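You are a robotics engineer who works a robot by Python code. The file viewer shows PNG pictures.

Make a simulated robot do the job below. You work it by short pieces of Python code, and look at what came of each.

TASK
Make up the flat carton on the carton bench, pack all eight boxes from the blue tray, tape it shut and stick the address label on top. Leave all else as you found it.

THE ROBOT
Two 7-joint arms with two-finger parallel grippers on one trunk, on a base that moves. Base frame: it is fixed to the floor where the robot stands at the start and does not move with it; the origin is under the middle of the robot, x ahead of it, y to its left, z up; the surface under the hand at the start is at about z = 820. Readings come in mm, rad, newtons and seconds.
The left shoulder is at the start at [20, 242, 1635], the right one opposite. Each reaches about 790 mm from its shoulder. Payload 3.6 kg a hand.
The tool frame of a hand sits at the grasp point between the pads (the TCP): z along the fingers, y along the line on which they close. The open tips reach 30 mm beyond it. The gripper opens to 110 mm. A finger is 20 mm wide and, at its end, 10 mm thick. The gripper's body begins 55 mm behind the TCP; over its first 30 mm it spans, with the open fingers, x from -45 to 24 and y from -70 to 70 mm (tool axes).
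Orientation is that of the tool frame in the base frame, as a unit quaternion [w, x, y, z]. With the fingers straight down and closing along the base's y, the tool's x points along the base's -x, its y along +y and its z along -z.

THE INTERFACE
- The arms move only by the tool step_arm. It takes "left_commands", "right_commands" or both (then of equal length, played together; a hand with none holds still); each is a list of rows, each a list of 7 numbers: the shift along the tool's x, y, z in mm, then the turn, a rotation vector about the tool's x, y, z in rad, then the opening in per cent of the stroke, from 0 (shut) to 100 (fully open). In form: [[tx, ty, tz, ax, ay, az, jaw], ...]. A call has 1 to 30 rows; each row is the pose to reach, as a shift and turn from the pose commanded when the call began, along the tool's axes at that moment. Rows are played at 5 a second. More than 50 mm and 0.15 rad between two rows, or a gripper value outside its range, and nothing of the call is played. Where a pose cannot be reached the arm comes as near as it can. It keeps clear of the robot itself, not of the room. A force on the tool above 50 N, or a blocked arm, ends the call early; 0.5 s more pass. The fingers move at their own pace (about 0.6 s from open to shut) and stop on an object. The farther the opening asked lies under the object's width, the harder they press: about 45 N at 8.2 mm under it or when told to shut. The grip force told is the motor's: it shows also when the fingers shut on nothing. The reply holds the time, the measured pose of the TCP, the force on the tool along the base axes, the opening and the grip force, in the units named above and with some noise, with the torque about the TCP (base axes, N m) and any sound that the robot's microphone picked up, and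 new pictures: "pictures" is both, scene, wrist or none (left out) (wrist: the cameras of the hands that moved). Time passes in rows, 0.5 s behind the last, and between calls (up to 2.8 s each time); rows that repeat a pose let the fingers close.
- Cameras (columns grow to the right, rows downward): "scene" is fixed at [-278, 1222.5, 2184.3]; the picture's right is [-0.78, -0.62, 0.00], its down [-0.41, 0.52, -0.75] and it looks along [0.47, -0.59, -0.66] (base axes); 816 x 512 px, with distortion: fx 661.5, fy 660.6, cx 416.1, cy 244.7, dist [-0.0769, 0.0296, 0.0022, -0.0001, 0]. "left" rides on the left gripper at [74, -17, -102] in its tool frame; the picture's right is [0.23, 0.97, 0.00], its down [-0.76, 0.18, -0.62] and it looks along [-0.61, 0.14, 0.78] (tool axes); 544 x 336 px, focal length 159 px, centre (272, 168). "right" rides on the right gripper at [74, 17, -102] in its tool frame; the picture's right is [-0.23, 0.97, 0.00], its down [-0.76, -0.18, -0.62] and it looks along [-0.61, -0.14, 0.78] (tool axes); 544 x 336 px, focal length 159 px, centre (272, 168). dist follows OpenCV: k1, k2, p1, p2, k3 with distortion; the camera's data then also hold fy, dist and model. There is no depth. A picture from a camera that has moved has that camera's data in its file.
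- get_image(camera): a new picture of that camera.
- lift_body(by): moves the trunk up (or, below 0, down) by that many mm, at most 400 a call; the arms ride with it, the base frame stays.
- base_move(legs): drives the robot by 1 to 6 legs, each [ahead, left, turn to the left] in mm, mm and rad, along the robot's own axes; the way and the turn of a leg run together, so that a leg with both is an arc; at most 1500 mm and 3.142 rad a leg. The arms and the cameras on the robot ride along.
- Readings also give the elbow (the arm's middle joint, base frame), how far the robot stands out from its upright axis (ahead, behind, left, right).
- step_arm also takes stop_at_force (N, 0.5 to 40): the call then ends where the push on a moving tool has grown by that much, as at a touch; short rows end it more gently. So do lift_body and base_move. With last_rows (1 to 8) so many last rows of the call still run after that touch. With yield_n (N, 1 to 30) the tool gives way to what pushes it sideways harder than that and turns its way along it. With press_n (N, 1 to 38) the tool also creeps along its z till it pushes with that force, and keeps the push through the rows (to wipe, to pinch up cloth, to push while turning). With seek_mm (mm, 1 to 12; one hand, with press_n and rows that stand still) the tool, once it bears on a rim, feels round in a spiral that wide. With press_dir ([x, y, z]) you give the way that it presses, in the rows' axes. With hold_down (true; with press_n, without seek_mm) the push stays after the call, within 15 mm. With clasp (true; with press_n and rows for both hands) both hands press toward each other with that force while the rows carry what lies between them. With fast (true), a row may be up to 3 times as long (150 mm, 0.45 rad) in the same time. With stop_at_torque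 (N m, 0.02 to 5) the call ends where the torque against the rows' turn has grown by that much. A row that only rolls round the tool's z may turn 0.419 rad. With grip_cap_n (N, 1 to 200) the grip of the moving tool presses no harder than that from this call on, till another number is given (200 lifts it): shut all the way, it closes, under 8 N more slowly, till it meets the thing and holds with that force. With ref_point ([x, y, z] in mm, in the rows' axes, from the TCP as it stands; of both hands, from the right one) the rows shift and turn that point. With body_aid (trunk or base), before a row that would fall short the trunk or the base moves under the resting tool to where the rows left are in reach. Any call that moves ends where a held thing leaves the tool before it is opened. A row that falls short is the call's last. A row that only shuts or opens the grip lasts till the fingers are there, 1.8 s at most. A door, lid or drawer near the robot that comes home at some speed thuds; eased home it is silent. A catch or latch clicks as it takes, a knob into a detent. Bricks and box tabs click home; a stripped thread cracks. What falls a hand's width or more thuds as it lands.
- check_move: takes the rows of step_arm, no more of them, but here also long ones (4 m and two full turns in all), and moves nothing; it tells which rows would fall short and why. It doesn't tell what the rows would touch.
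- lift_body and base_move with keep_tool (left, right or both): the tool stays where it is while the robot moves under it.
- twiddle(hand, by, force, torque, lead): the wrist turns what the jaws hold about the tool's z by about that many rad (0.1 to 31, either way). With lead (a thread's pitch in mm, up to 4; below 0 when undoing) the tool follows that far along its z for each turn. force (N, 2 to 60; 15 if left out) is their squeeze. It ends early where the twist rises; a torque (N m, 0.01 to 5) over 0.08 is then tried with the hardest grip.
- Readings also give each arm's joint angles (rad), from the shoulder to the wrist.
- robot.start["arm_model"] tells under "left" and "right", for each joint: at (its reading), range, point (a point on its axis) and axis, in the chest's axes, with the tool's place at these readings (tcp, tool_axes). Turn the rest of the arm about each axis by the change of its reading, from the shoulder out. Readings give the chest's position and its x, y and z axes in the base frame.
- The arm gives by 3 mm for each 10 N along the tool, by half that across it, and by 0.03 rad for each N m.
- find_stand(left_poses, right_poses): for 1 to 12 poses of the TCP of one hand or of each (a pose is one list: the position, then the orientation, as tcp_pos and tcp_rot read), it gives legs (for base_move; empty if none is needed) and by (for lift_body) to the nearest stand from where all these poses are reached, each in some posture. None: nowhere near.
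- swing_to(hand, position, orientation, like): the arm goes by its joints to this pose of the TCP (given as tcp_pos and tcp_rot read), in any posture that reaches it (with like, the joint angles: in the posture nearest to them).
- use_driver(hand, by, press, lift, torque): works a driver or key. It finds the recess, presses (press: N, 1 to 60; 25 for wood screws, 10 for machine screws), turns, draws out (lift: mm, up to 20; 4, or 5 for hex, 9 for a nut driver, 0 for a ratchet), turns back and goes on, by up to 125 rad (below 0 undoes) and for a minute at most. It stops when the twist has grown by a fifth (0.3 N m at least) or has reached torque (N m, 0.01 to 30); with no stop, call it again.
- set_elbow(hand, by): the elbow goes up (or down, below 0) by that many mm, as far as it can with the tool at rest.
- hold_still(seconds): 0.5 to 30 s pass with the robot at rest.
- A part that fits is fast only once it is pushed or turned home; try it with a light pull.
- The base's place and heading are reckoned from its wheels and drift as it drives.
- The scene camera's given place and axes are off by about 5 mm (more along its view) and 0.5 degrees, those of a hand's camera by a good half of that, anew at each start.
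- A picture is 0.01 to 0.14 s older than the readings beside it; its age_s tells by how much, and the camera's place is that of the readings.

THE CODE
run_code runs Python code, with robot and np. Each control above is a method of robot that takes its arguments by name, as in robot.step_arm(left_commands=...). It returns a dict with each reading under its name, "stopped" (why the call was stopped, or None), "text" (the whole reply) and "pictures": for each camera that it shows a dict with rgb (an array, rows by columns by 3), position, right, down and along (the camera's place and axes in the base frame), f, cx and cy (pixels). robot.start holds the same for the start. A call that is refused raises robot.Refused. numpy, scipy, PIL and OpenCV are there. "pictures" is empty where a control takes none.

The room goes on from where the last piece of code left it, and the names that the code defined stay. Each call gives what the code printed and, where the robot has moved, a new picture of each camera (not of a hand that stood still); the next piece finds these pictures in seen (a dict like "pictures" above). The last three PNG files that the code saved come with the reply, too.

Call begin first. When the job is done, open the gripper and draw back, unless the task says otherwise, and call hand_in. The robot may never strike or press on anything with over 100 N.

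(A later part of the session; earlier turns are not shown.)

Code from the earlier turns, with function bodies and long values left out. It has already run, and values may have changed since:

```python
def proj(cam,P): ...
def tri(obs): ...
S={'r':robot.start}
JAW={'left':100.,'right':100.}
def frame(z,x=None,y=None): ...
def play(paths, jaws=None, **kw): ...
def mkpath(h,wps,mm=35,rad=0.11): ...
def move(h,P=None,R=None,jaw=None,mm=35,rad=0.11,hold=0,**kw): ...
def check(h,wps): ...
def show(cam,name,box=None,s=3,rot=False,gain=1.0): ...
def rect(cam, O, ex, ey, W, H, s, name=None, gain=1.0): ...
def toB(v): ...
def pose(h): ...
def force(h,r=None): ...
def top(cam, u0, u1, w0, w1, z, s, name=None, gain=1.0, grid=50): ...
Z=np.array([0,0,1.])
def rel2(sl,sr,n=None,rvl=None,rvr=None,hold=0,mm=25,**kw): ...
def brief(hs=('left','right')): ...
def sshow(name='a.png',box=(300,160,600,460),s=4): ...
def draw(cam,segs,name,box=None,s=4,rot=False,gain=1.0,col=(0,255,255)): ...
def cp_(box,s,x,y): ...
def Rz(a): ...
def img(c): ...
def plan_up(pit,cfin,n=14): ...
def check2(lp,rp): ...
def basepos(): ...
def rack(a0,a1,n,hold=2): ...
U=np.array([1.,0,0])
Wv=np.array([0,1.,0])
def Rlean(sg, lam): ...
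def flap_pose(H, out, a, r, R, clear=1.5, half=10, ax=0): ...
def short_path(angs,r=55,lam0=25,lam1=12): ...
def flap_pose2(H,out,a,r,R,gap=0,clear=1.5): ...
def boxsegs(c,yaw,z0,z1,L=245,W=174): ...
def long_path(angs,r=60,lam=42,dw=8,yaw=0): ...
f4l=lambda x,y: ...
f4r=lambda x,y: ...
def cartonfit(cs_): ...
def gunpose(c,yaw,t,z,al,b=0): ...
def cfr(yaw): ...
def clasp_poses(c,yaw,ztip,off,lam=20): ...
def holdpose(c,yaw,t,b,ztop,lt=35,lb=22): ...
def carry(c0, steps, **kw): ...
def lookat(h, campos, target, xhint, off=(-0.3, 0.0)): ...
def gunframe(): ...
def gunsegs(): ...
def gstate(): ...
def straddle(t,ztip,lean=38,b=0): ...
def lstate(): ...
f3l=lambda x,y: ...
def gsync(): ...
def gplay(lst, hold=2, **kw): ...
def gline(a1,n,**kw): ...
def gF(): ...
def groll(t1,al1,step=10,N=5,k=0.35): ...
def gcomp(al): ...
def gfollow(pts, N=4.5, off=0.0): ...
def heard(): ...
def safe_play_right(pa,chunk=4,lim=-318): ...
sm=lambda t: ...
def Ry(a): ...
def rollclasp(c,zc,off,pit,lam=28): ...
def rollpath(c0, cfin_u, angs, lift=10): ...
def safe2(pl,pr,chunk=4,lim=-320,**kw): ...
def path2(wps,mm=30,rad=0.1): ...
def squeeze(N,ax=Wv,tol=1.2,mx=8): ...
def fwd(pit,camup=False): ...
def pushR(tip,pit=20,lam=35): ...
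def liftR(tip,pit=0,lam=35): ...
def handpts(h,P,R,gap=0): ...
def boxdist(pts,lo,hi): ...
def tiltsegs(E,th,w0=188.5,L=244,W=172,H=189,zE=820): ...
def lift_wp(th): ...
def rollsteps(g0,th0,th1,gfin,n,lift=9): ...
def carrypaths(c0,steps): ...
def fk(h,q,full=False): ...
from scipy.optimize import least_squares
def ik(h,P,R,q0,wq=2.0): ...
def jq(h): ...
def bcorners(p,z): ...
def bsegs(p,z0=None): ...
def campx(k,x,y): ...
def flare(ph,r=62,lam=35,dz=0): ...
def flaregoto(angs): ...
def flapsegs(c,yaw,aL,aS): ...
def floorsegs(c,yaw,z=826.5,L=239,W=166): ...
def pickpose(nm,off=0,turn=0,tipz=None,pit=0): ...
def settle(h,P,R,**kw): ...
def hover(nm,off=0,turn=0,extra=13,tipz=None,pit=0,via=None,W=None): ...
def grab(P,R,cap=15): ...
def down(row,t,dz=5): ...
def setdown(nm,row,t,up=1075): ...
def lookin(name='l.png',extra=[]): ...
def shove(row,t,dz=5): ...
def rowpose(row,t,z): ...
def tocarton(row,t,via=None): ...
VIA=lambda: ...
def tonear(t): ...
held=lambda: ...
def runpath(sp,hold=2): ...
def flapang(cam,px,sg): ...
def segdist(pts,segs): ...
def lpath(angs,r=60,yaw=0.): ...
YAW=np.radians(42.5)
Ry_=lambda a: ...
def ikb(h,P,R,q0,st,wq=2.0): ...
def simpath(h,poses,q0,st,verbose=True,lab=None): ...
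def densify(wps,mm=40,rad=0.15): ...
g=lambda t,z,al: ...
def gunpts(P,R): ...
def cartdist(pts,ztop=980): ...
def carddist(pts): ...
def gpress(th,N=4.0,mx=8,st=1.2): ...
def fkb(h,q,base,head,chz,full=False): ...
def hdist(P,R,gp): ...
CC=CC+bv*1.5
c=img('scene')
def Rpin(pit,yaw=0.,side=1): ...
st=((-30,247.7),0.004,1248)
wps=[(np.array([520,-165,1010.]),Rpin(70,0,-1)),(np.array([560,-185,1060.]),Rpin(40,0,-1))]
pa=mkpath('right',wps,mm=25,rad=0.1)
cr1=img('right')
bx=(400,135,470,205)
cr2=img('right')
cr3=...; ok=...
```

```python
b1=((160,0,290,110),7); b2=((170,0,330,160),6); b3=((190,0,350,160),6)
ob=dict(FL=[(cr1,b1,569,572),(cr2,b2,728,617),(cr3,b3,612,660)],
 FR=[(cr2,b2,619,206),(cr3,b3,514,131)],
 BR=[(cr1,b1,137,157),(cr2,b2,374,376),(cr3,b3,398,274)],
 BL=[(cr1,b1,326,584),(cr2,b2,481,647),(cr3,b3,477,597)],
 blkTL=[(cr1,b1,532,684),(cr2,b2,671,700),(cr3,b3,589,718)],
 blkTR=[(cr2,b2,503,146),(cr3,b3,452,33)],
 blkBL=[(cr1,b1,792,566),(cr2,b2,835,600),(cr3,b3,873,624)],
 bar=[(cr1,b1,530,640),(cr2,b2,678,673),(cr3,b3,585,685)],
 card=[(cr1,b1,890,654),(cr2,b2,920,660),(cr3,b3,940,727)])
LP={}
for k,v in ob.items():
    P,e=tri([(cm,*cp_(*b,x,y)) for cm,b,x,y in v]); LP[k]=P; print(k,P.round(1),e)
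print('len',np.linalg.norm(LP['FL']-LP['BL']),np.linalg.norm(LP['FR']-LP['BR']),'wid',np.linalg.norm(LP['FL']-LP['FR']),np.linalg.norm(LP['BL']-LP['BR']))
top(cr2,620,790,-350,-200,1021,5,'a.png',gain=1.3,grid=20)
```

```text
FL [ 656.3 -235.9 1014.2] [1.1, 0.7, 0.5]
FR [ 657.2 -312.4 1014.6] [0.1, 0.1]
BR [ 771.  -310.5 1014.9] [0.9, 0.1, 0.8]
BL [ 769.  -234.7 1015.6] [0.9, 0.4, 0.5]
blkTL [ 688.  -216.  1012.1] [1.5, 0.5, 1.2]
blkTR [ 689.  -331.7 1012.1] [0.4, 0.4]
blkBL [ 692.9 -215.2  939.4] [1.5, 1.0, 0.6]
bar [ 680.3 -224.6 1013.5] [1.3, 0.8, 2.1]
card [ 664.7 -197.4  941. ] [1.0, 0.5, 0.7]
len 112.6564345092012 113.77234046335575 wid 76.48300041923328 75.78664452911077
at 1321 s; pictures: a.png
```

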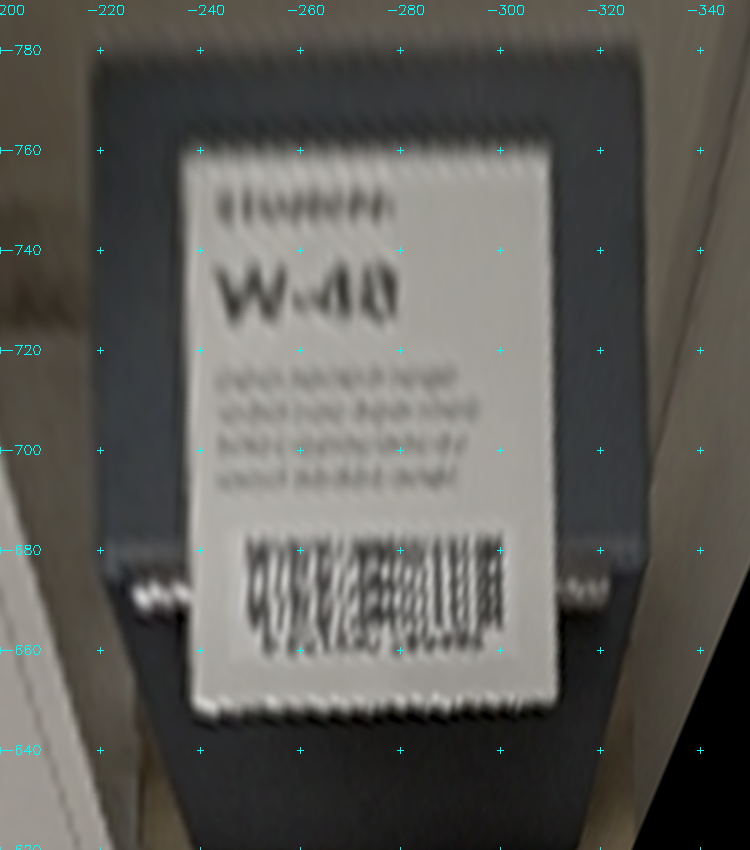

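```python
c=img('scene')
O=np.array([645,0,950.]); up=np.array([np.sin(np.radians(30)),0,np.cos(np.radians(30))])
rect(c,O+Wv*420+up*130,-Wv,-up,220,130,5,'a.png',gain=1.1)
def labpose(c,yaw,b,th,dirn=-1,side=-1,zt=927.,LZ=123.,t0=0.):
    tv,bv=cfr(yaw); d=tv*dirn*np.cos(np.radians(th))-Z*np.sin(np.radians(th))
    left=np.cross(Z,tv*dirn); R=frame(d,x=side*left)
    far=np.array([c[0],c[1],0])+tv*(t0+dirn*56.5)+bv*b+Z*zt
    return far-LZ*d,R
def armdist(ql,qr,st):
    a=fkb('left',ql,*st,True); b=fkb('right',qr,*st,True)
    A=[a[2][1],a[2][3],a[2][5],a[0]]; B=[b[2][1],b[2][3],b[2][5],b[0]]
    pa=np.vstack([np.linspace(p,q,15) for p,q in zip(A[:-1],A[1:])]); pb=np.vstack([np.linspace(p,q,15) for p,q in zip(B[:-2],B[1:-1])]+[np.linspace(B[2],B[3]-b[1][:,2]*55,8)])
    return np.linalg.norm(pa[:,None]-pb[None],axis=2).min()
for st in [((-100,330),-0.3,1250),((-70,450),-0.55,1250),((-110,380),-0.45,1220)]:
    for b in (43,-43):
        Pr,Rr=labpose(CC,YAW,b,10); Pl,Rl=holdpose(CC,YAW,-45,b,927,lt=5,lb=35)
        qr,er=ikb('right',Pr,Rr,[0.9,0.3,-1.2,1.5,1.5,-1.3,-1],st); ql,el=ikb('left',Pl,Rl,jq('left'),st)
        print(st,b,'R',qr.round(2),round(er),'L',ql.round(2),round(el),'d %.0f'%armdist(ql,qr,st))
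C0=np.array([410,170,0.])
for st in [((-100,230),0,1250),((-60,250),0,1250)]:
    for b in (43,-43):
        Pr,Rr=labpose(C0,0,b,10,dirn=1); Pl,Rl=straddle(0,0)[0],Rlean(1,np.radians(30)); Pl=C0+U*b+Wv*45+Z*927-Rl@np.array([10,0,30.])
        qr,er=ikb('right',Pr,Rr,[0.9,0.5,-1.2,1.5,1.5,-1.3,-1],st); ql,el=ikb('left',Pl,Rl,jq('left'),st)
        print('yaw0',st,b,'R',qr.round(2),round(er),fkb('right',qr,*st,True)[2][3].round(0),'L',ql.round(2),round(el),'d %.0f'%armdist(ql,qr,st))
```

```text
((-100, 330), -0.3, 1250) 43 R [ 0.82 -0.22 -1.34  1.06  0.02 -2.15  0.86] 0 L [ 1.37 -0.19 -0.66  0.2   1.72 -1.74 -1.34] 45 d 126
((-100, 330), -0.3, 1250) -43 R [ 0.59  0.03 -1.2   1.52 -0.17 -2.18  0.69] 0 L [ 1.36 -0.32 -0.69  0.2   1.69 -1.67 -1.26] 30 d 138
((-70, 450), -0.55, 1250) 43 R [ 0.86 -0.1  -1.42  1.22 -0.06 -1.89  0.69] 0 L [ 1.37 -0.12 -0.66  0.2   1.7  -1.62 -1.24] 33 d 135
((-70, 450), -0.55, 1250) -43 R [ 0.7   0.16 -1.29  1.58 -0.18 -1.87  0.56] 0 L [ 1.36 -0.25 -0.71  0.2   1.66 -1.52 -1.17] 31 d 137
((-110, 380), -0.45, 1220) 43 R [ 0.93 -0.25 -1.41  1.06  0.06 -2.01  0.75] 0 L [ 1.42 -0.1  -0.63  0.2   1.74 -1.76 -1.26] 39 d 131
((-110, 380), -0.45, 1220) -43 R [ 0.72  0.02 -1.25  1.51 -0.12 -2.05  0.58] 0 L [ 1.41 -0.23 -0.67  0.2   1.71 -1.68 -1.18] 27 d 140
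yaw0 ((-100, 230), 0, 1250) 43 R [ 0.78  0.28 -0.35  0.88  2.39 -1.8  -2.65] 0 [ 168.  -90. 1030.] L [ 1.01  0.08 -0.76  1.15  1.61 -1.8  -0.32] 0 d 170
yaw0 ((-100, 230), 0, 1250) -43 R [ 0.45  0.41 -0.31  1.41  2.36 -1.65 -2.54] 0 [  81. -129.  986.] L [ 0.83  0.21 -0.81  1.62  1.62 -1.88 -0.02] 0 d 170
yaw0 ((-60, 250), 0, 1250) 43 R [ 0.61  0.38 -0.32  1.14  2.42 -1.76 -2.58] 0 [ 165.  -99. 1007.] L [ 0.94  0.1  -0.8   1.35  1.59 -1.82 -0.16] 0 d 170
yaw0 ((-60, 250), 0, 1250) -43 R [ 0.3   0.48 -0.24  1.57  2.38 -1.65 -2.51] 0 [  81. -129.  980.] L [ 0.79  0.22 -0.87  1.75  1.58 -1.88  0.1 ] 0 d 170
at 1321 s; pictures: a.png
```

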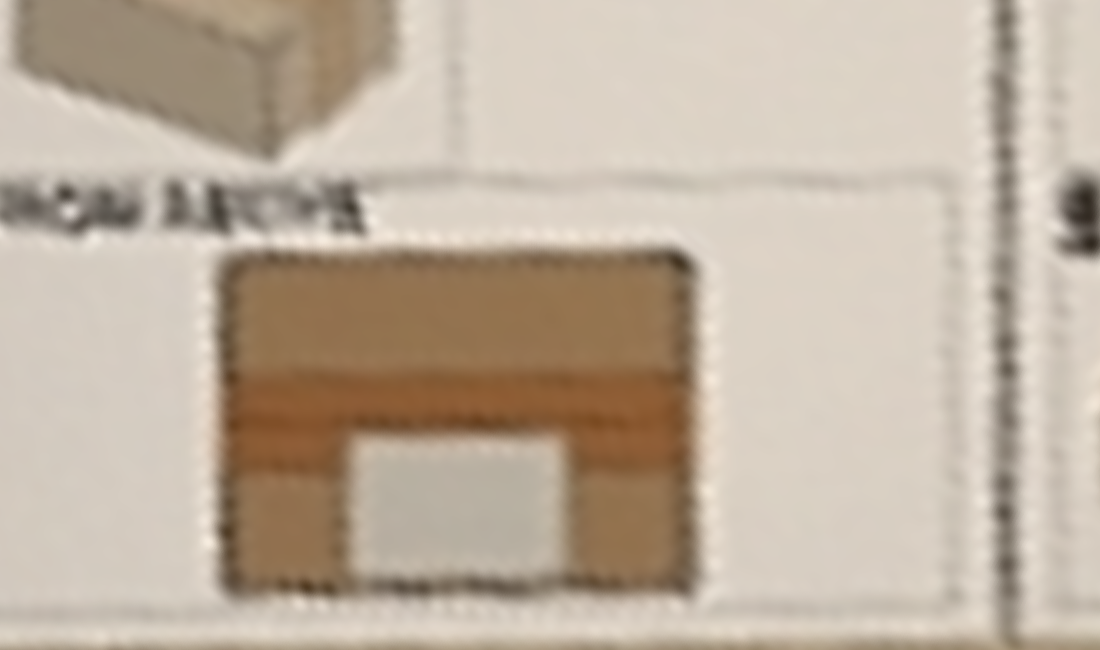

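```python
JAW['left']=90; JAW['right']=90
cpA=clasp_poses(CC,YAW,975,25,lam=15); cpB=clasp_poses(CC,YAW,897,14,lam=15); cpC=clasp_poses(CC,YAW,897,7,lam=15)
pa=mkpath('right',[(np.array([555,-175,1050.]),Rpin(55,0,-1)),(np.array([520,-60,1030.]),Rz(YAW/2)@Rlean(-1,np.radians(10))),cpA['right']],mm=25,rad=0.1)
for P,R in pa[::4]+[pa[-1],cpB['right']]:
    p=handpts('right',P,R,100); print(P.round(0),'card %.0f carton %.0f wmin %.0f'%(carddist(p),cartdist(p,927),p[:,1].min()))
ok=safe_play_right(pa,chunk=4,lim=-312); brief('right'); print(jq('right'))
pl=mkpath('left',[cpA['left']],mm=25); play({'left':pl+[pl[-1]]}); brief('left')
cl=img('left'); cr=img('right')
draw(cl,boxsegs(CC,YAW,823,922),'a.png',(160,0,380,190),4,gain=1.5)
draw(cr,boxsegs(CC,YAW,823,922),'b.png',(160,0,380,190),4,gain=1.5)
```

```text
[ 586. -211. 1059.] card 60 carton 161 wmin -313
[ 568. -190. 1054.] card 74 carton 158 wmin -297
[ 551. -161. 1048.] card 70 carton 151 wmin -276
[ 533. -103. 1038.] card 71 carton 103 wmin -235
[ 525.  -46. 1023.] card 72 carton 75 wmin -183
[ 539.   -5. 1001.] card 58 carton 54 wmin -134
[532.   3. 923.] card 32 carton 14 wmin -126
right [ 540.1   -3.  1001. ] z [-0.18  0.19 -0.97] x [ 0.65 -0.72 -0.26] F [-0.3  0.2 -0.2] T [-0.02 -0.01  0.03] gap 99.1 gf 0.0 elb [ 300. -133. 1194.]
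    ['stops so far: 2']
[ 1.473  0.567 -1.389  1.019  2.297 -1.995 -1.208]
left [ 316.2  237.1 1002.8] z [ 0.17 -0.18 -0.97] x [-0.65  0.72 -0.25] F [-0.2 -0.5 -0.5] T [-0.   -0.01 -0.02] gap 98.9 gf 0.0 elb [ 290.  542. 1081.]
    ['stops so far: 2']
at 1329 s; pictures: scene, right, left, a.png, b.png
```

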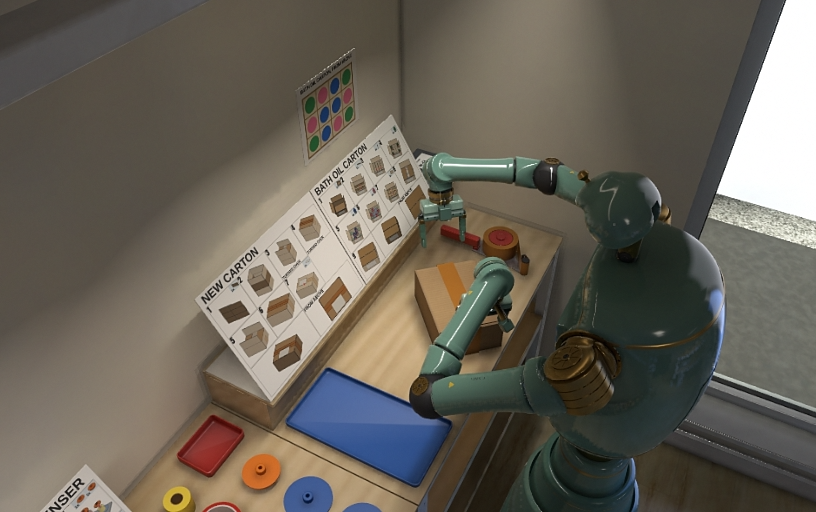

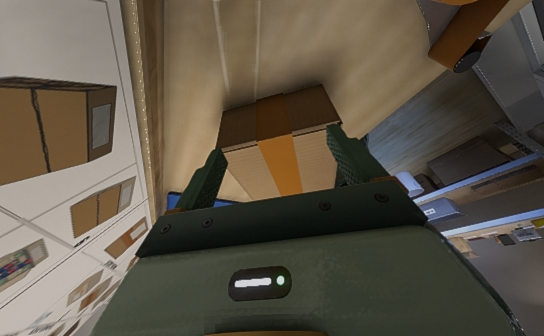

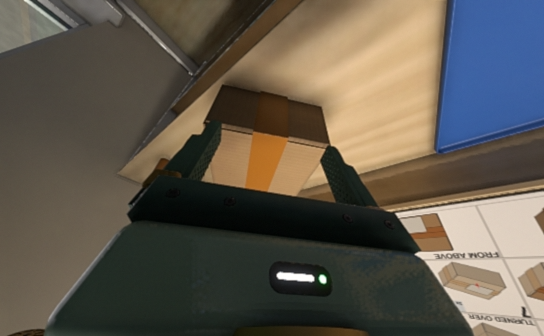

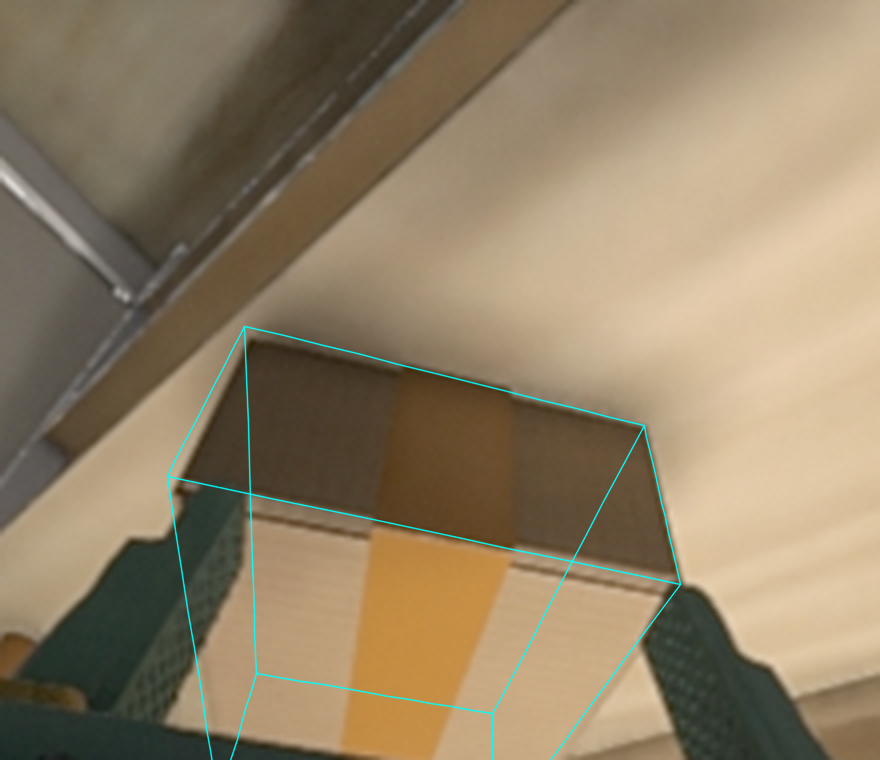

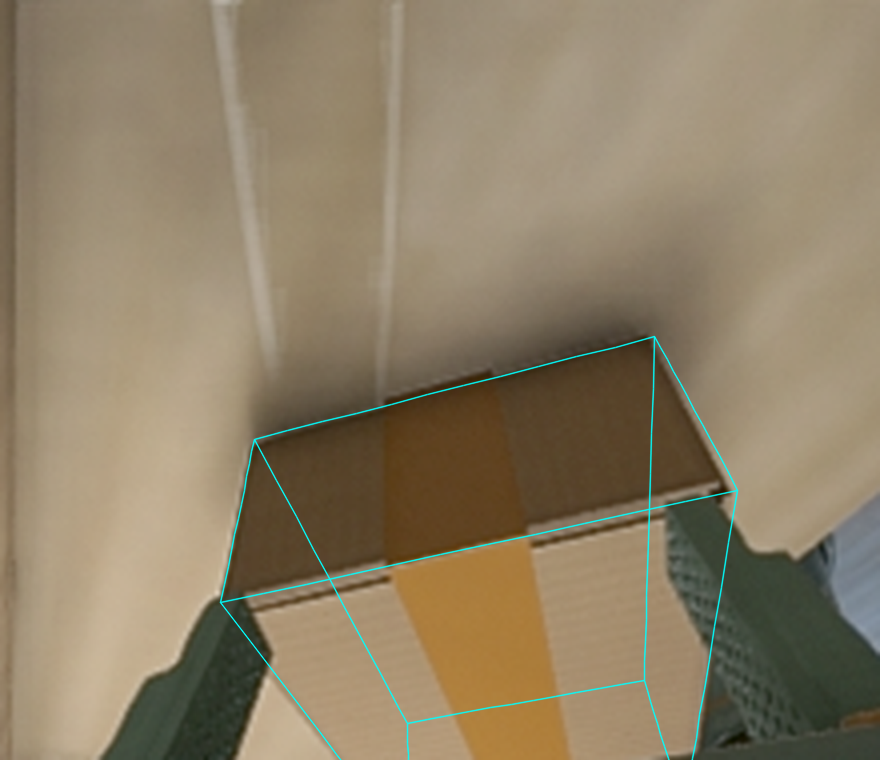

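```python
tv,bv=cfr(YAW); C1=CC-tv*1.5+bv*1.5
pl,pr=path2([clasp_poses(C1,YAW,897,14,lam=15),clasp_poses(C1,YAW,897,6,lam=15)],mm=15)
ok=safe2(pl,pr,chunk=4); brief()
if ok and max(np.linalg.norm(force(h)) for h in ('left','right'))<3:
    squeeze(4,tv,mx=10)
    rel2(tv*45,tv*45,n=9,hold=2); brief()
    c0=(pose('left')[0]+pose('right')[0])/2-tv*25
    steps=[(c0,Rz(-np.radians(21)*sm(k/10))) for k in range(1,11)]
    r=carry(c0,steps+[steps[-1]]*2); brief()
    y=YAW-np.radians(21); C2=(pose('left')[0]+pose('right')[0])/2*np.array([1,1,0]); print(C2)
    c=img('scene'); draw(c,boxsegs(C2,y,823,926),'a.png',(370,230,540,400),5)
```

```text
left [329.8 220.1 921.5] z [ 0.17 -0.19 -0.97] x [-0.65  0.71 -0.26] F [-0.3 -0.6 -1. ] T [0.01 0.04 0.01] gap 98.9 gf 0.1 elb [ 243.  533. 1024.]
right [527.4   8.2 923.8] z [-0.17  0.19 -0.97] x [ 0.65 -0.72 -0.26] F [ 0.6 -0.3 -0.4] T [-0.02 -0.01  0.01] gap 99.1 gf 0.0 elb [ 290. -135. 1159.]
    ['stops so far: 2']
clasp 3.1 2.5
left [304.6 253.1 922.5] z [ 0.18 -0.19 -0.96] x [-0.65  0.71 -0.26] F [-0.9 -0.5  0.3] T [ 0.01 -0.02 -0.02] gap 98.9 gf 0.1 elb [ 230.  561. 1019.]
right [495.9  42.9 924.3] z [-0.17  0.19 -0.97] x [ 0.65 -0.72 -0.26] F [ 1.9 -0.7 -0.1] T [-0.07 -0.05 -0.03] gap 99.1 gf 0.1 elb [ 285. -143. 1156.]
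    ['stops so far: 2']
left [356.1 285.7 922.4] z [ 0.09 -0.24 -0.97] x [-0.36  0.9  -0.26] F [-1.6  4.  -0.3] T [0.09 0.01 0.03] gap 98.9 gf 0.0 elb [ 234.  593. 1036.]
right [457.6  23.1 924.3] z [-0.1   0.24 -0.97] x [ 0.36 -0.9  -0.26] F [ 0.5 -1.5  0.7] T [-0.01 -0.01  0.08] gap 99.1 gf 0.1 elb [ 247. -193. 1156.]
    ['stops so far: 2']
[406.848 154.404   0.   ]
at 1339 s; pictures: scene, right, left, a.png
```

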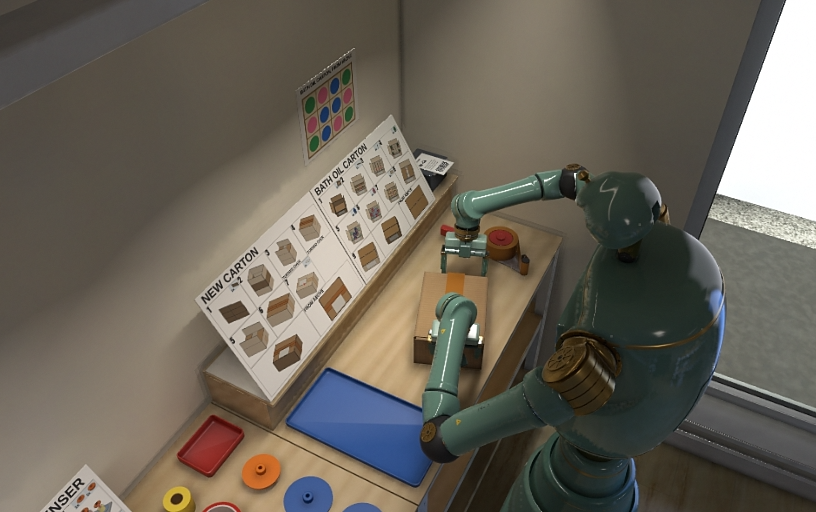

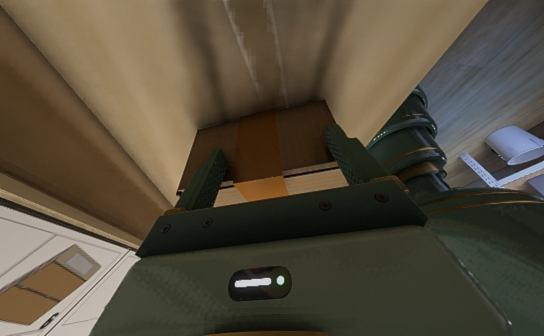

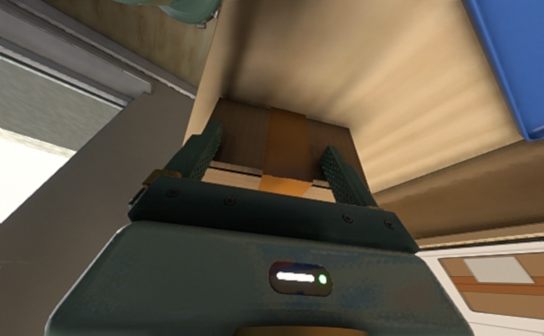

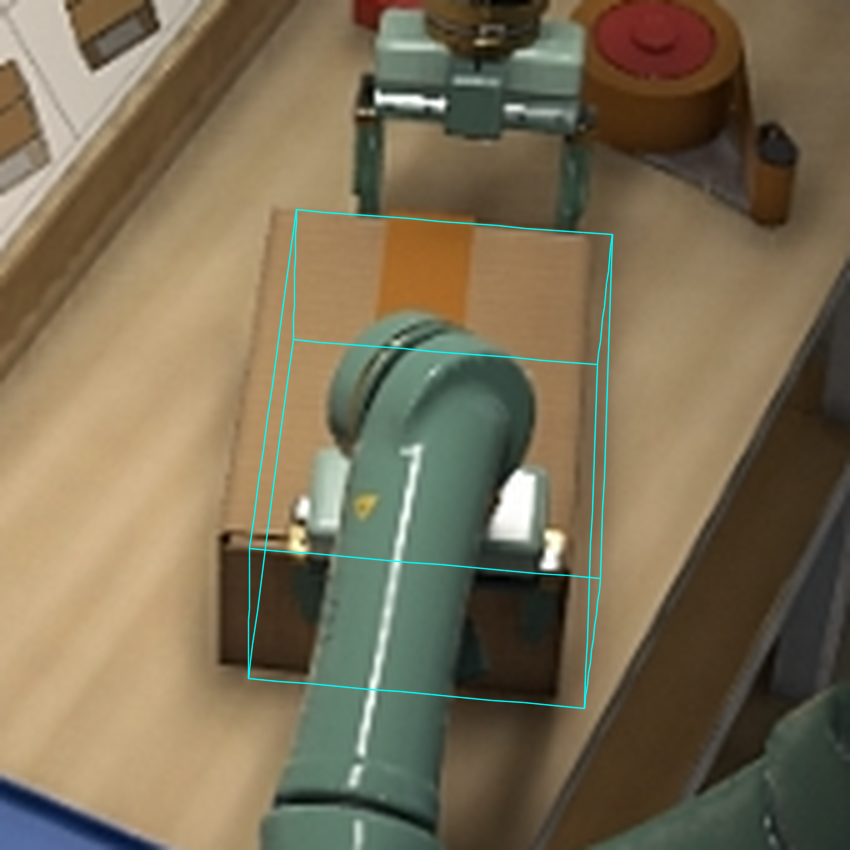

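```python
y=YAW-np.radians(21); tv,bv=cfr(y)
rel2(tv*4,-tv*4,n=2,hold=1); rel2(bv*17,bv*17,n=3,hold=2)
squeeze(4,tv,mx=10)
rel2(tv*45,tv*45,n=9,hold=2); brief()
c0=(pose('left')[0]+pose('right')[0])/2-tv*55
steps=[(c0,Rz(-y*sm(k/10))) for k in range(1,11)]
r=carry(c0,steps+[steps[-1]]*2); brief()
C2=(pose('left')[0]+pose('right')[0])/2*np.array([1,1,0]); print(C2)
rel2(Wv*8,-Wv*8,n=3,hold=1); rel2(Wv*15+Z*85,-Wv*15+Z*85,n=5,hold=1); brief()
c=img('scene'); draw(c,boxsegs(C2,0,823,926),'a.png',(370,230,540,400),5)
cl=img('left'); cr=img('right')
draw(cl,boxsegs(C2,0,823,922),'b.png',(160,20,380,210),4,gain=1.5)
draw(cr,boxsegs(C2,0,823,922),'c.png',(160,20,380,210),4,gain=1.5)
```

```text
clasp 3.6 3.8
left [354.5 332.7 922.6] z [ 0.09 -0.24 -0.97] x [-0.35  0.9  -0.26] F [-0.   1.4 -0.1] T [ 0.06  0.03 -0.07] gap 98.9 gf 0.0 elb [ 215.  632. 1038.]
right [456.9  71.2 923.7] z [-0.09  0.24 -0.97] x [ 0.35 -0.9  -0.26] F [ 2.2 -3.2 -1.3] T [-0.1  -0.02  0.  ] gap 99.1 gf 0.0 elb [ 267. -171. 1157.]
    ['stops so far: 2']
left [428.1 347.3 921.1] z [-0.   -0.26 -0.97] x [-0.01  0.97 -0.26] F [0.  4.5 0.3] T [ 0.1   0.01 -0.06] gap 98.9 gf 0.0 elb [ 246.  617. 1056.]
right [425.   65.6 926.1] z [-0.    0.25 -0.97] x [-0.   -0.97 -0.25] F [ 0.2 -3.5 -0.8] T [-0.1   0.03  0.18] gap 99.1 gf 0.0 elb [ 243. -204. 1162.]
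    ['stops so far: 2']
[426.567 206.445   0.   ]
left [ 427.1  369.7 1008.5] z [-0.   -0.26 -0.96] x [-0.01  0.96 -0.26] F [ 0.  -0.9 -0.1] T [-0.02  0.04  0.01] gap 98.9 gf 0.0 elb [ 267.  647. 1112.]
right [ 426.7   43.1 1009.6] z [ 0.    0.26 -0.97] x [-0.01 -0.97 -0.26] F [-0.1 -0.7  0.2] T [-0.02 -0.02  0.02] gap 99.1 gf 0.0 elb [ 237. -222. 1206.]
    ['stops so far: 2']
at 1351 s; pictures: scene, right, left, a.png, b.png, c.png
```

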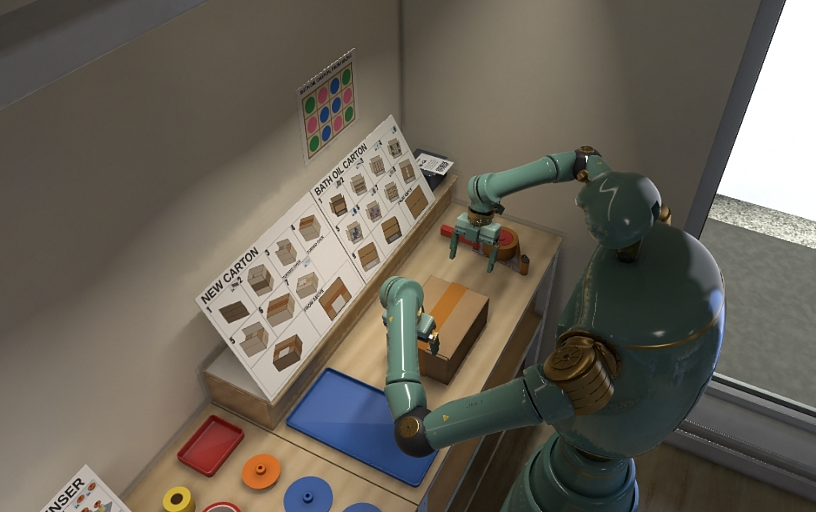

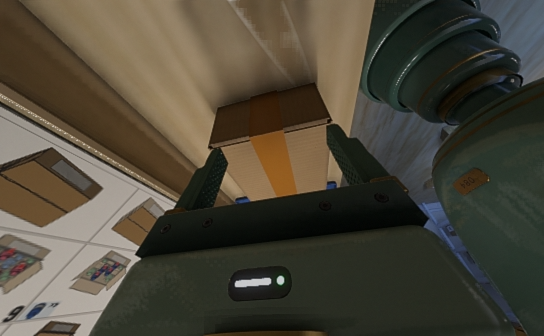

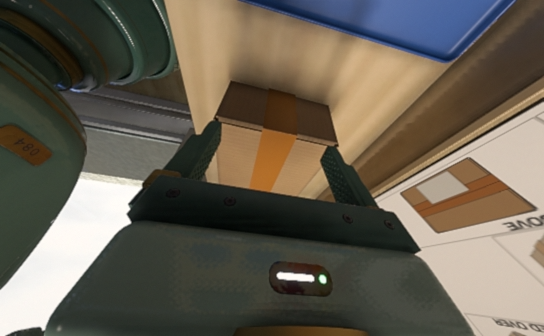

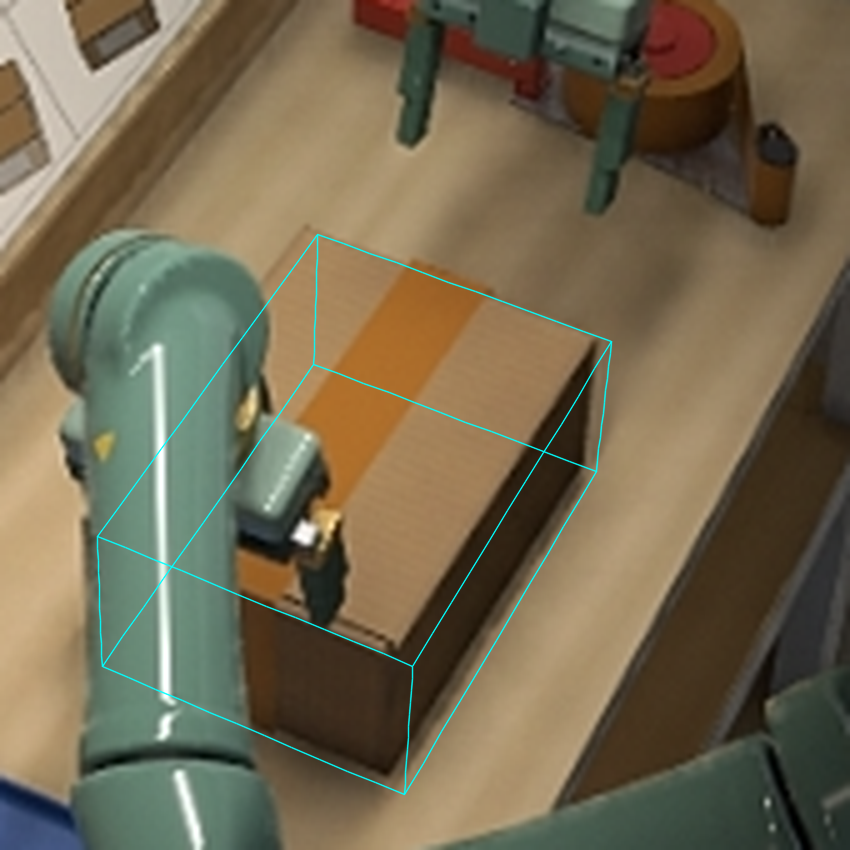

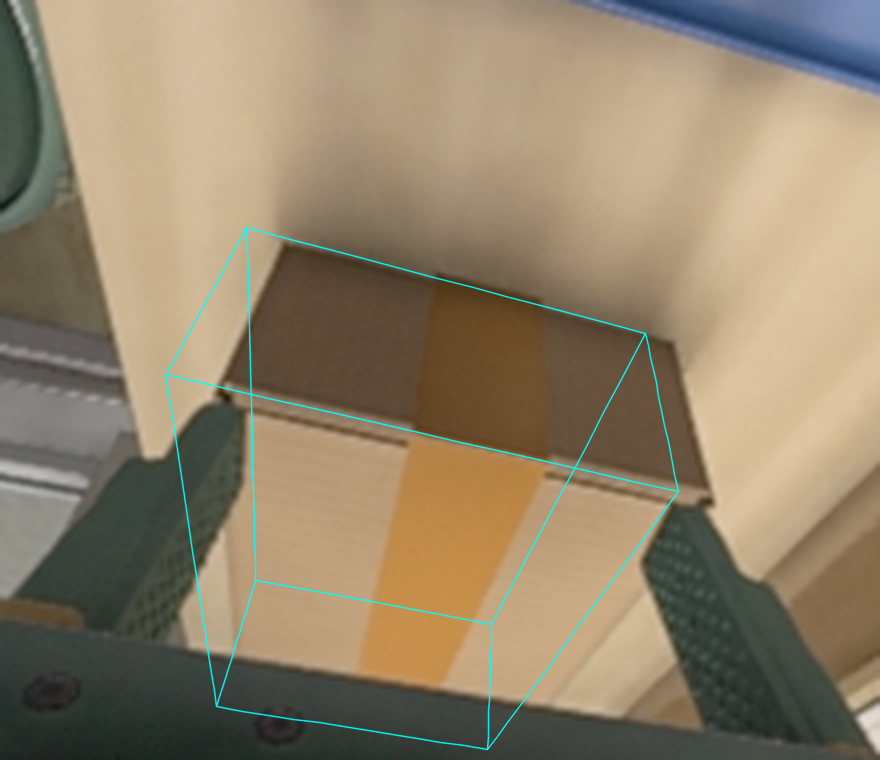

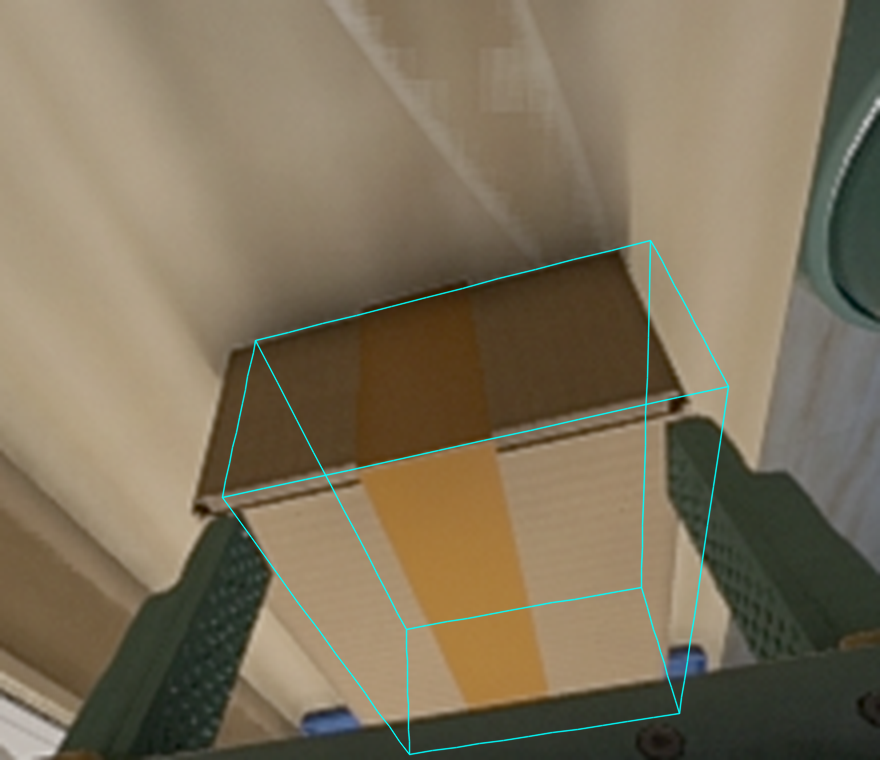

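```python
def fitcart(obs,x0):
    # obs: (cam,(u,v),(t,b,z))
    def f(x):
        tv,bv=cfr(x[2]); out=[]
        for cam,uv,(t,b,z) in obs:
            P=np.array([x[0],x[1],z])+tv*t*x[3]+bv*b*x[4]; out+=list(proj(cam,P)[0]-np.array(uv))
        return np.r_[out,(x[3]-1)*50,(x[4]-1)*50]
    s=least_squares(f,list(x0)+[1,1]); return s.x,np.abs(s.fun).max()
bb=((160,20,380,210),4)
obs=[(cl,cp_(*bb,222,385),(122.5,-86,922)),(cl,cp_(*bb,712,492),(122.5,86,922)),(cl,cp_(*bb,285,243),(122.5,-86,826)),(cl,cp_(*bb,672,342),(122.5,86,826)),
     (cr,cp_(*bb,197,500),(-122.5,86,922)),(cr,cp_(*bb,685,393),(-122.5,-86,922)),(cr,cp_(*bb,232,350),(-122.5,86,826)),(cr,cp_(*bb,618,250),(-122.5,-86,826))]
x,e=fitcart(obs,[440,206,0]); print(x,e)
CC=np.array([x[0],x[1],0]); YAW=x[2]
Ppin=np.array([644,-274,1014.5]); Rp=Rpin(0,0,1)
wps=[pose('right'),(np.array([480,-60,1030.]),Rpin(65,0,-1)),(np.array([520,-120,1040.]),Rpin(50,0,-1)@Rz(-np.pi/2)),(np.array([560,-200,1040.]),Rpin(20,0,1)),(Ppin-U*40,Rp),(Ppin,Rp),(Ppin-U*90+Z*25,Rp),(np.array([520,-100,1040.]),Rpin(0,0.6,1)),labpose(CC,YAW,-43,10,1,1,zt=970),labpose(CC,YAW,-43,10,1,1)]
print(wps[2][1][:,0])
ps,idx=densify(wps)
for st in [((-30,247.7),0.004,1248),((-30,215),0.0,1225)]:
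    print(st); o=simpath('right',ps,jq('right'),st,lab=idx); print(min(x[2][3][1] for x in o))
```

```text
[439.592 206.37   -0.007   1.008   0.986] 1.5566379447860754
[ 0.766 -0.     0.643]
((-30, 247.7), 0.004, 1248)
0 [ 427.   43. 1010.] [ 1.46  0.92 -1.47  1.88  2.05 -1.58 -0.16] err 0.0 elb [ 236. -224. 1206.] wr [ 426.   -6. 1193.]
4 [ 480.  -60. 1030.] [ 1.45  1.11 -1.45  1.97  1.55 -1.5  -0.21] err 0.0 elb [ 190. -260. 1214.] wr [ 400.  -60. 1202.]
15 [ 520. -120. 1040.] [ 1.43  1.23 -1.48  1.9   1.24 -1.12 -1.97] err 0.0 elb [ 157. -278. 1218.] wr [ 398. -120. 1186.]
26 [ 560. -200. 1040.] [ 1.32  1.32 -1.61  1.73  0.03 -0.48 -2.92] err 0.0 elb [ 126. -289. 1210.] wr [ 381. -200. 1105.]
29 [ 604. -274. 1014.] [ 1.01  1.12 -1.38  1.18 -1.4  -0.57 -1.55] err 0.1 elb [ 159. -262. 1152.] wr [ 414. -274. 1015.]
30 [ 644. -274. 1014.] [ 1.11  0.98 -1.46  0.95 -1.56 -0.54 -1.37] err 0.0 elb [ 198. -236. 1145.] wr [ 454. -274. 1015.]
33 [ 554. -274. 1040.] [ 0.99  1.32 -1.41  1.47 -1.19 -0.62 -1.71] err 0.0 elb [ 113. -289. 1184.] wr [ 364. -274. 1040.]
38 [ 520. -100. 1040.] [ 1.13  1.29 -1.59  1.66 -1.96 -0.63 -1.12] err 0.0 elb [ 126. -285. 1187.] wr [ 363. -207. 1040.]
45 [396. 142. 991.] [ 1.47  0.9  -2.04  1.74 -2.7  -0.81 -0.52] err 0.0 elb [ 236. -221. 1191.] wr [ 395.  -45. 1024.]
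47 [396. 142. 948.] [ 1.35  0.84 -2.02  1.62 -2.67 -0.86 -0.59] err 0.0 elb [ 241. -208. 1164.] wr [395. -45. 981.]
-290.2315545379131
((-30, 215), 0.0, 1225)
0 [ 427.   43. 1010.] [ 1.52  0.84 -1.48  1.88  2.09 -1.62 -0.06] err 0.0 elb [ 255. -239. 1193.] wr [ 426.   -6. 1193.]
4 [ 480.  -60. 1030.] [ 1.53  1.03 -1.47  1.99  1.61 -1.6  -0.1 ] err 0.0 elb [ 211. -279. 1200.] wr [ 400.  -60. 1202.]
15 [ 520. -120. 1040.] [ 1.49  1.17 -1.48  1.95  1.28 -1.25 -1.86] err 0.0 elb [ 173. -302. 1200.] wr [ 398. -120. 1186.]
26 [ 560. -200. 1040.] [ 1.42  1.3  -1.66  1.83  0.19 -0.61 -2.99] err 0.0 elb [ 133. -320. 1194.] wr [ 381. -200. 1105.]
29 [ 604. -274. 1014.] [ 1.06  1.15 -1.4   1.35 -1.12 -0.56 -1.86] err 0.1 elb [ 154. -300. 1140.] wr [ 414. -274. 1015.]
30 [ 644. -274. 1014.] [ 1.13  1.02 -1.43  1.14 -1.26 -0.49 -1.73] err 0.0 elb [ 189. -278. 1131.] wr [ 454. -274. 1015.]
33 [ 554. -274. 1040.] [ 1.06  1.34 -1.44  1.62 -0.95 -0.63 -1.96] err 0.0 elb [ 110. -324. 1170.] wr [ 364. -274. 1040.]
38 [ 520. -100. 1040.] [ 1.18  1.29 -1.58  1.78 -1.81 -0.51 -1.33] err 0.0 elb [ 128. -318. 1169.] wr [ 363. -207. 1040.]
45 [396. 142. 991.] [ 1.58  0.82 -2.12  1.8  -2.58 -0.71 -0.61] err 0.0 elb [ 254. -239. 1188.] wr [ 395.  -45. 1024.]
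47 [396. 142. 948.] [ 1.46  0.78 -2.1   1.69 -2.56 -0.76 -0.67] err 0.0 elb [ 258. -228. 1160.] wr [395. -45. 981.]
-324.62826341603875
at 1351 s; pictures: none, as the robot has not moved
```

```python
JAW['right']=30
P,R=pose('left'); move('left',P+Z*20+Wv*30-U*30,R)
w1=[(np.array([480,-60,1030.]),Rpin(65,0,-1)),(np.array([530,-120,1040.]),Rpin(50,0,-1)@Rz(-np.pi/2))]
w2=[(np.array([570,-200,1035.]),Rpin(20,0,1)),(Ppin-U*45,Rp)]
P0,R0=pose('right'); ps,_=densify([(P0,R0)]+w1+w2)
print([ (round(carddist(handpts('right',P,R,33))),round(handpts('right',P,R,33)[:,1].min()),round(handpts('right',P,R,33)[:,2].min())) for P,R in ps[::3]+[ps[-1]]])
ok=safe_play_right(mkpath('right',w1,mm=25,rad=0.12),chunk=4,lim=-312); print(jq('right')); brief('right')
print(check('right',w2+[(Ppin,Rp)]))
```

```text
[(176, -98, 978), (147, -153, 987), (131, -184, 992), (122, -190, 996), (114, -179, 1002), (109, -190, 1011), (98, -219, 1003), (88, -237, 998), (77, -245, 987), (55, -273, 973), (29, -322, 944)]
[ 1.415  1.204 -1.449  1.862  1.258 -1.127 -2.002]
right [ 529.4 -121.2 1040.6] z [ 0.64 -0.   -0.77] x [0.77 0.   0.64] F [-1.3  0.  -0.7] T [-0.01 -0.02  0.01] gap 33.0 gf 0.0 elb [ 162. -273. 1213.]
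    ['stops so far: 2']
every row is in reach
at 1358 s; pictures: scene, right, left
```

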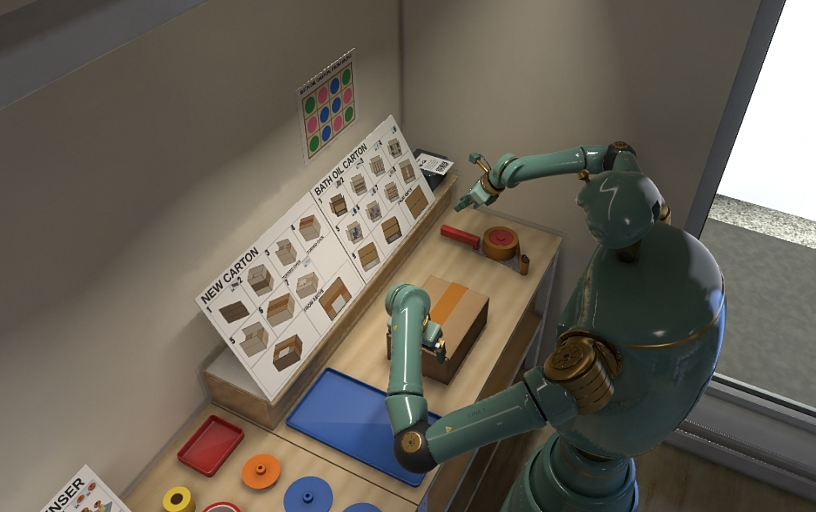

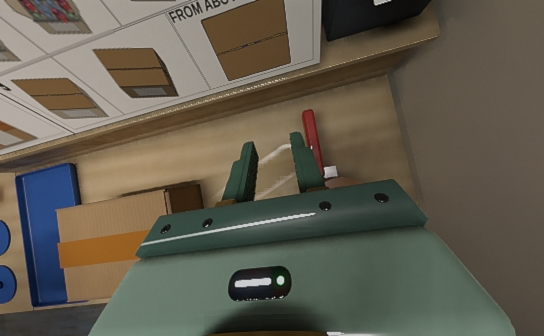

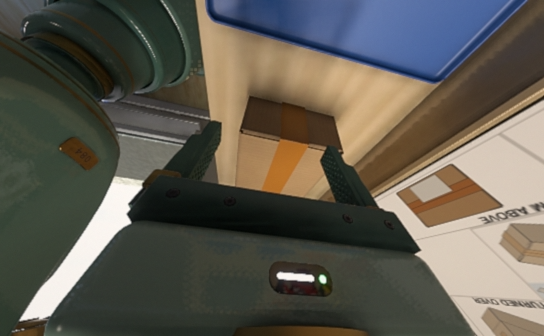

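```python
pa=mkpath('right',w2,mm=20,rad=0.1)
for i in range(0,len(pa),3):
    ok=safe_play_right(pa[i:i+3],lim=-312); print(jq('right').round(2),pose('right')[0].round(0),toB(S['r']['right_elbow']).round(0))
    if not ok or 'reach' in S['r']['text'] or np.linalg.norm(force('right'))>4: break
move('right',None,None,hold=2); brief('right')
cr4=img('right')
lab=[LP[k] for k in ('FL','FR','BR','BL')]; lsegs=list(zip(lab,lab[1:]+lab[:1]))
draw(cr4,lsegs,'a.png',(200,40,360,200),6,gain=1.5)
show(cr4,'b.png',(200,40,360,200),6,gain=1.5)
c=sshow('c.png',(400,125,530,225),8)
```

```text
[ 1.39  1.21 -1.47  1.87  1.09 -1.08 -2.18] [ 537. -134. 1037.] [ 160. -274. 1212.]
[ 1.38  1.24 -1.49  1.87  0.91 -1.01 -2.39] [ 542. -149. 1040.] [ 150. -278. 1213.]
[ 1.35  1.24 -1.51  1.84  0.7  -0.91 -2.57] [ 552. -160. 1038.] [ 149. -277. 1210.]
[ 1.33  1.27 -1.54  1.8   0.51 -0.75 -2.77] [ 558. -179. 1039.] [ 137. -283. 1208.]
[ 1.29  1.28 -1.55  1.73  0.23 -0.57 -2.9 ] [ 566. -192. 1033.] [ 135. -281. 1203.]
[ 1.23  1.29 -1.53  1.62 -0.24 -0.4  -2.72] [ 574. -215. 1033.] [ 131. -283. 1193.]
[ 0.86  1.16 -1.12  1.33 -1.26 -0.39 -1.88] [ 595. -259. 1017.] [ 137. -266. 1144.]
[ 0.85  1.12 -1.12  1.22 -1.5  -0.48 -1.6 ] [ 598. -273. 1015.] [ 146. -263. 1134.]
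right [ 597.4 -272.8 1015.2] z [ 1. -0.  0.] x [0. 1. 0.] F [-0.7 -0.5  0.3] T [ 0.02 -0.02 -0.01] gap 33.0 gf 0.0 elb [ 146. -263. 1134.]
    ['stops so far: 2']
at 1367 s; pictures: scene, right, a.png, b.png, c.png
```

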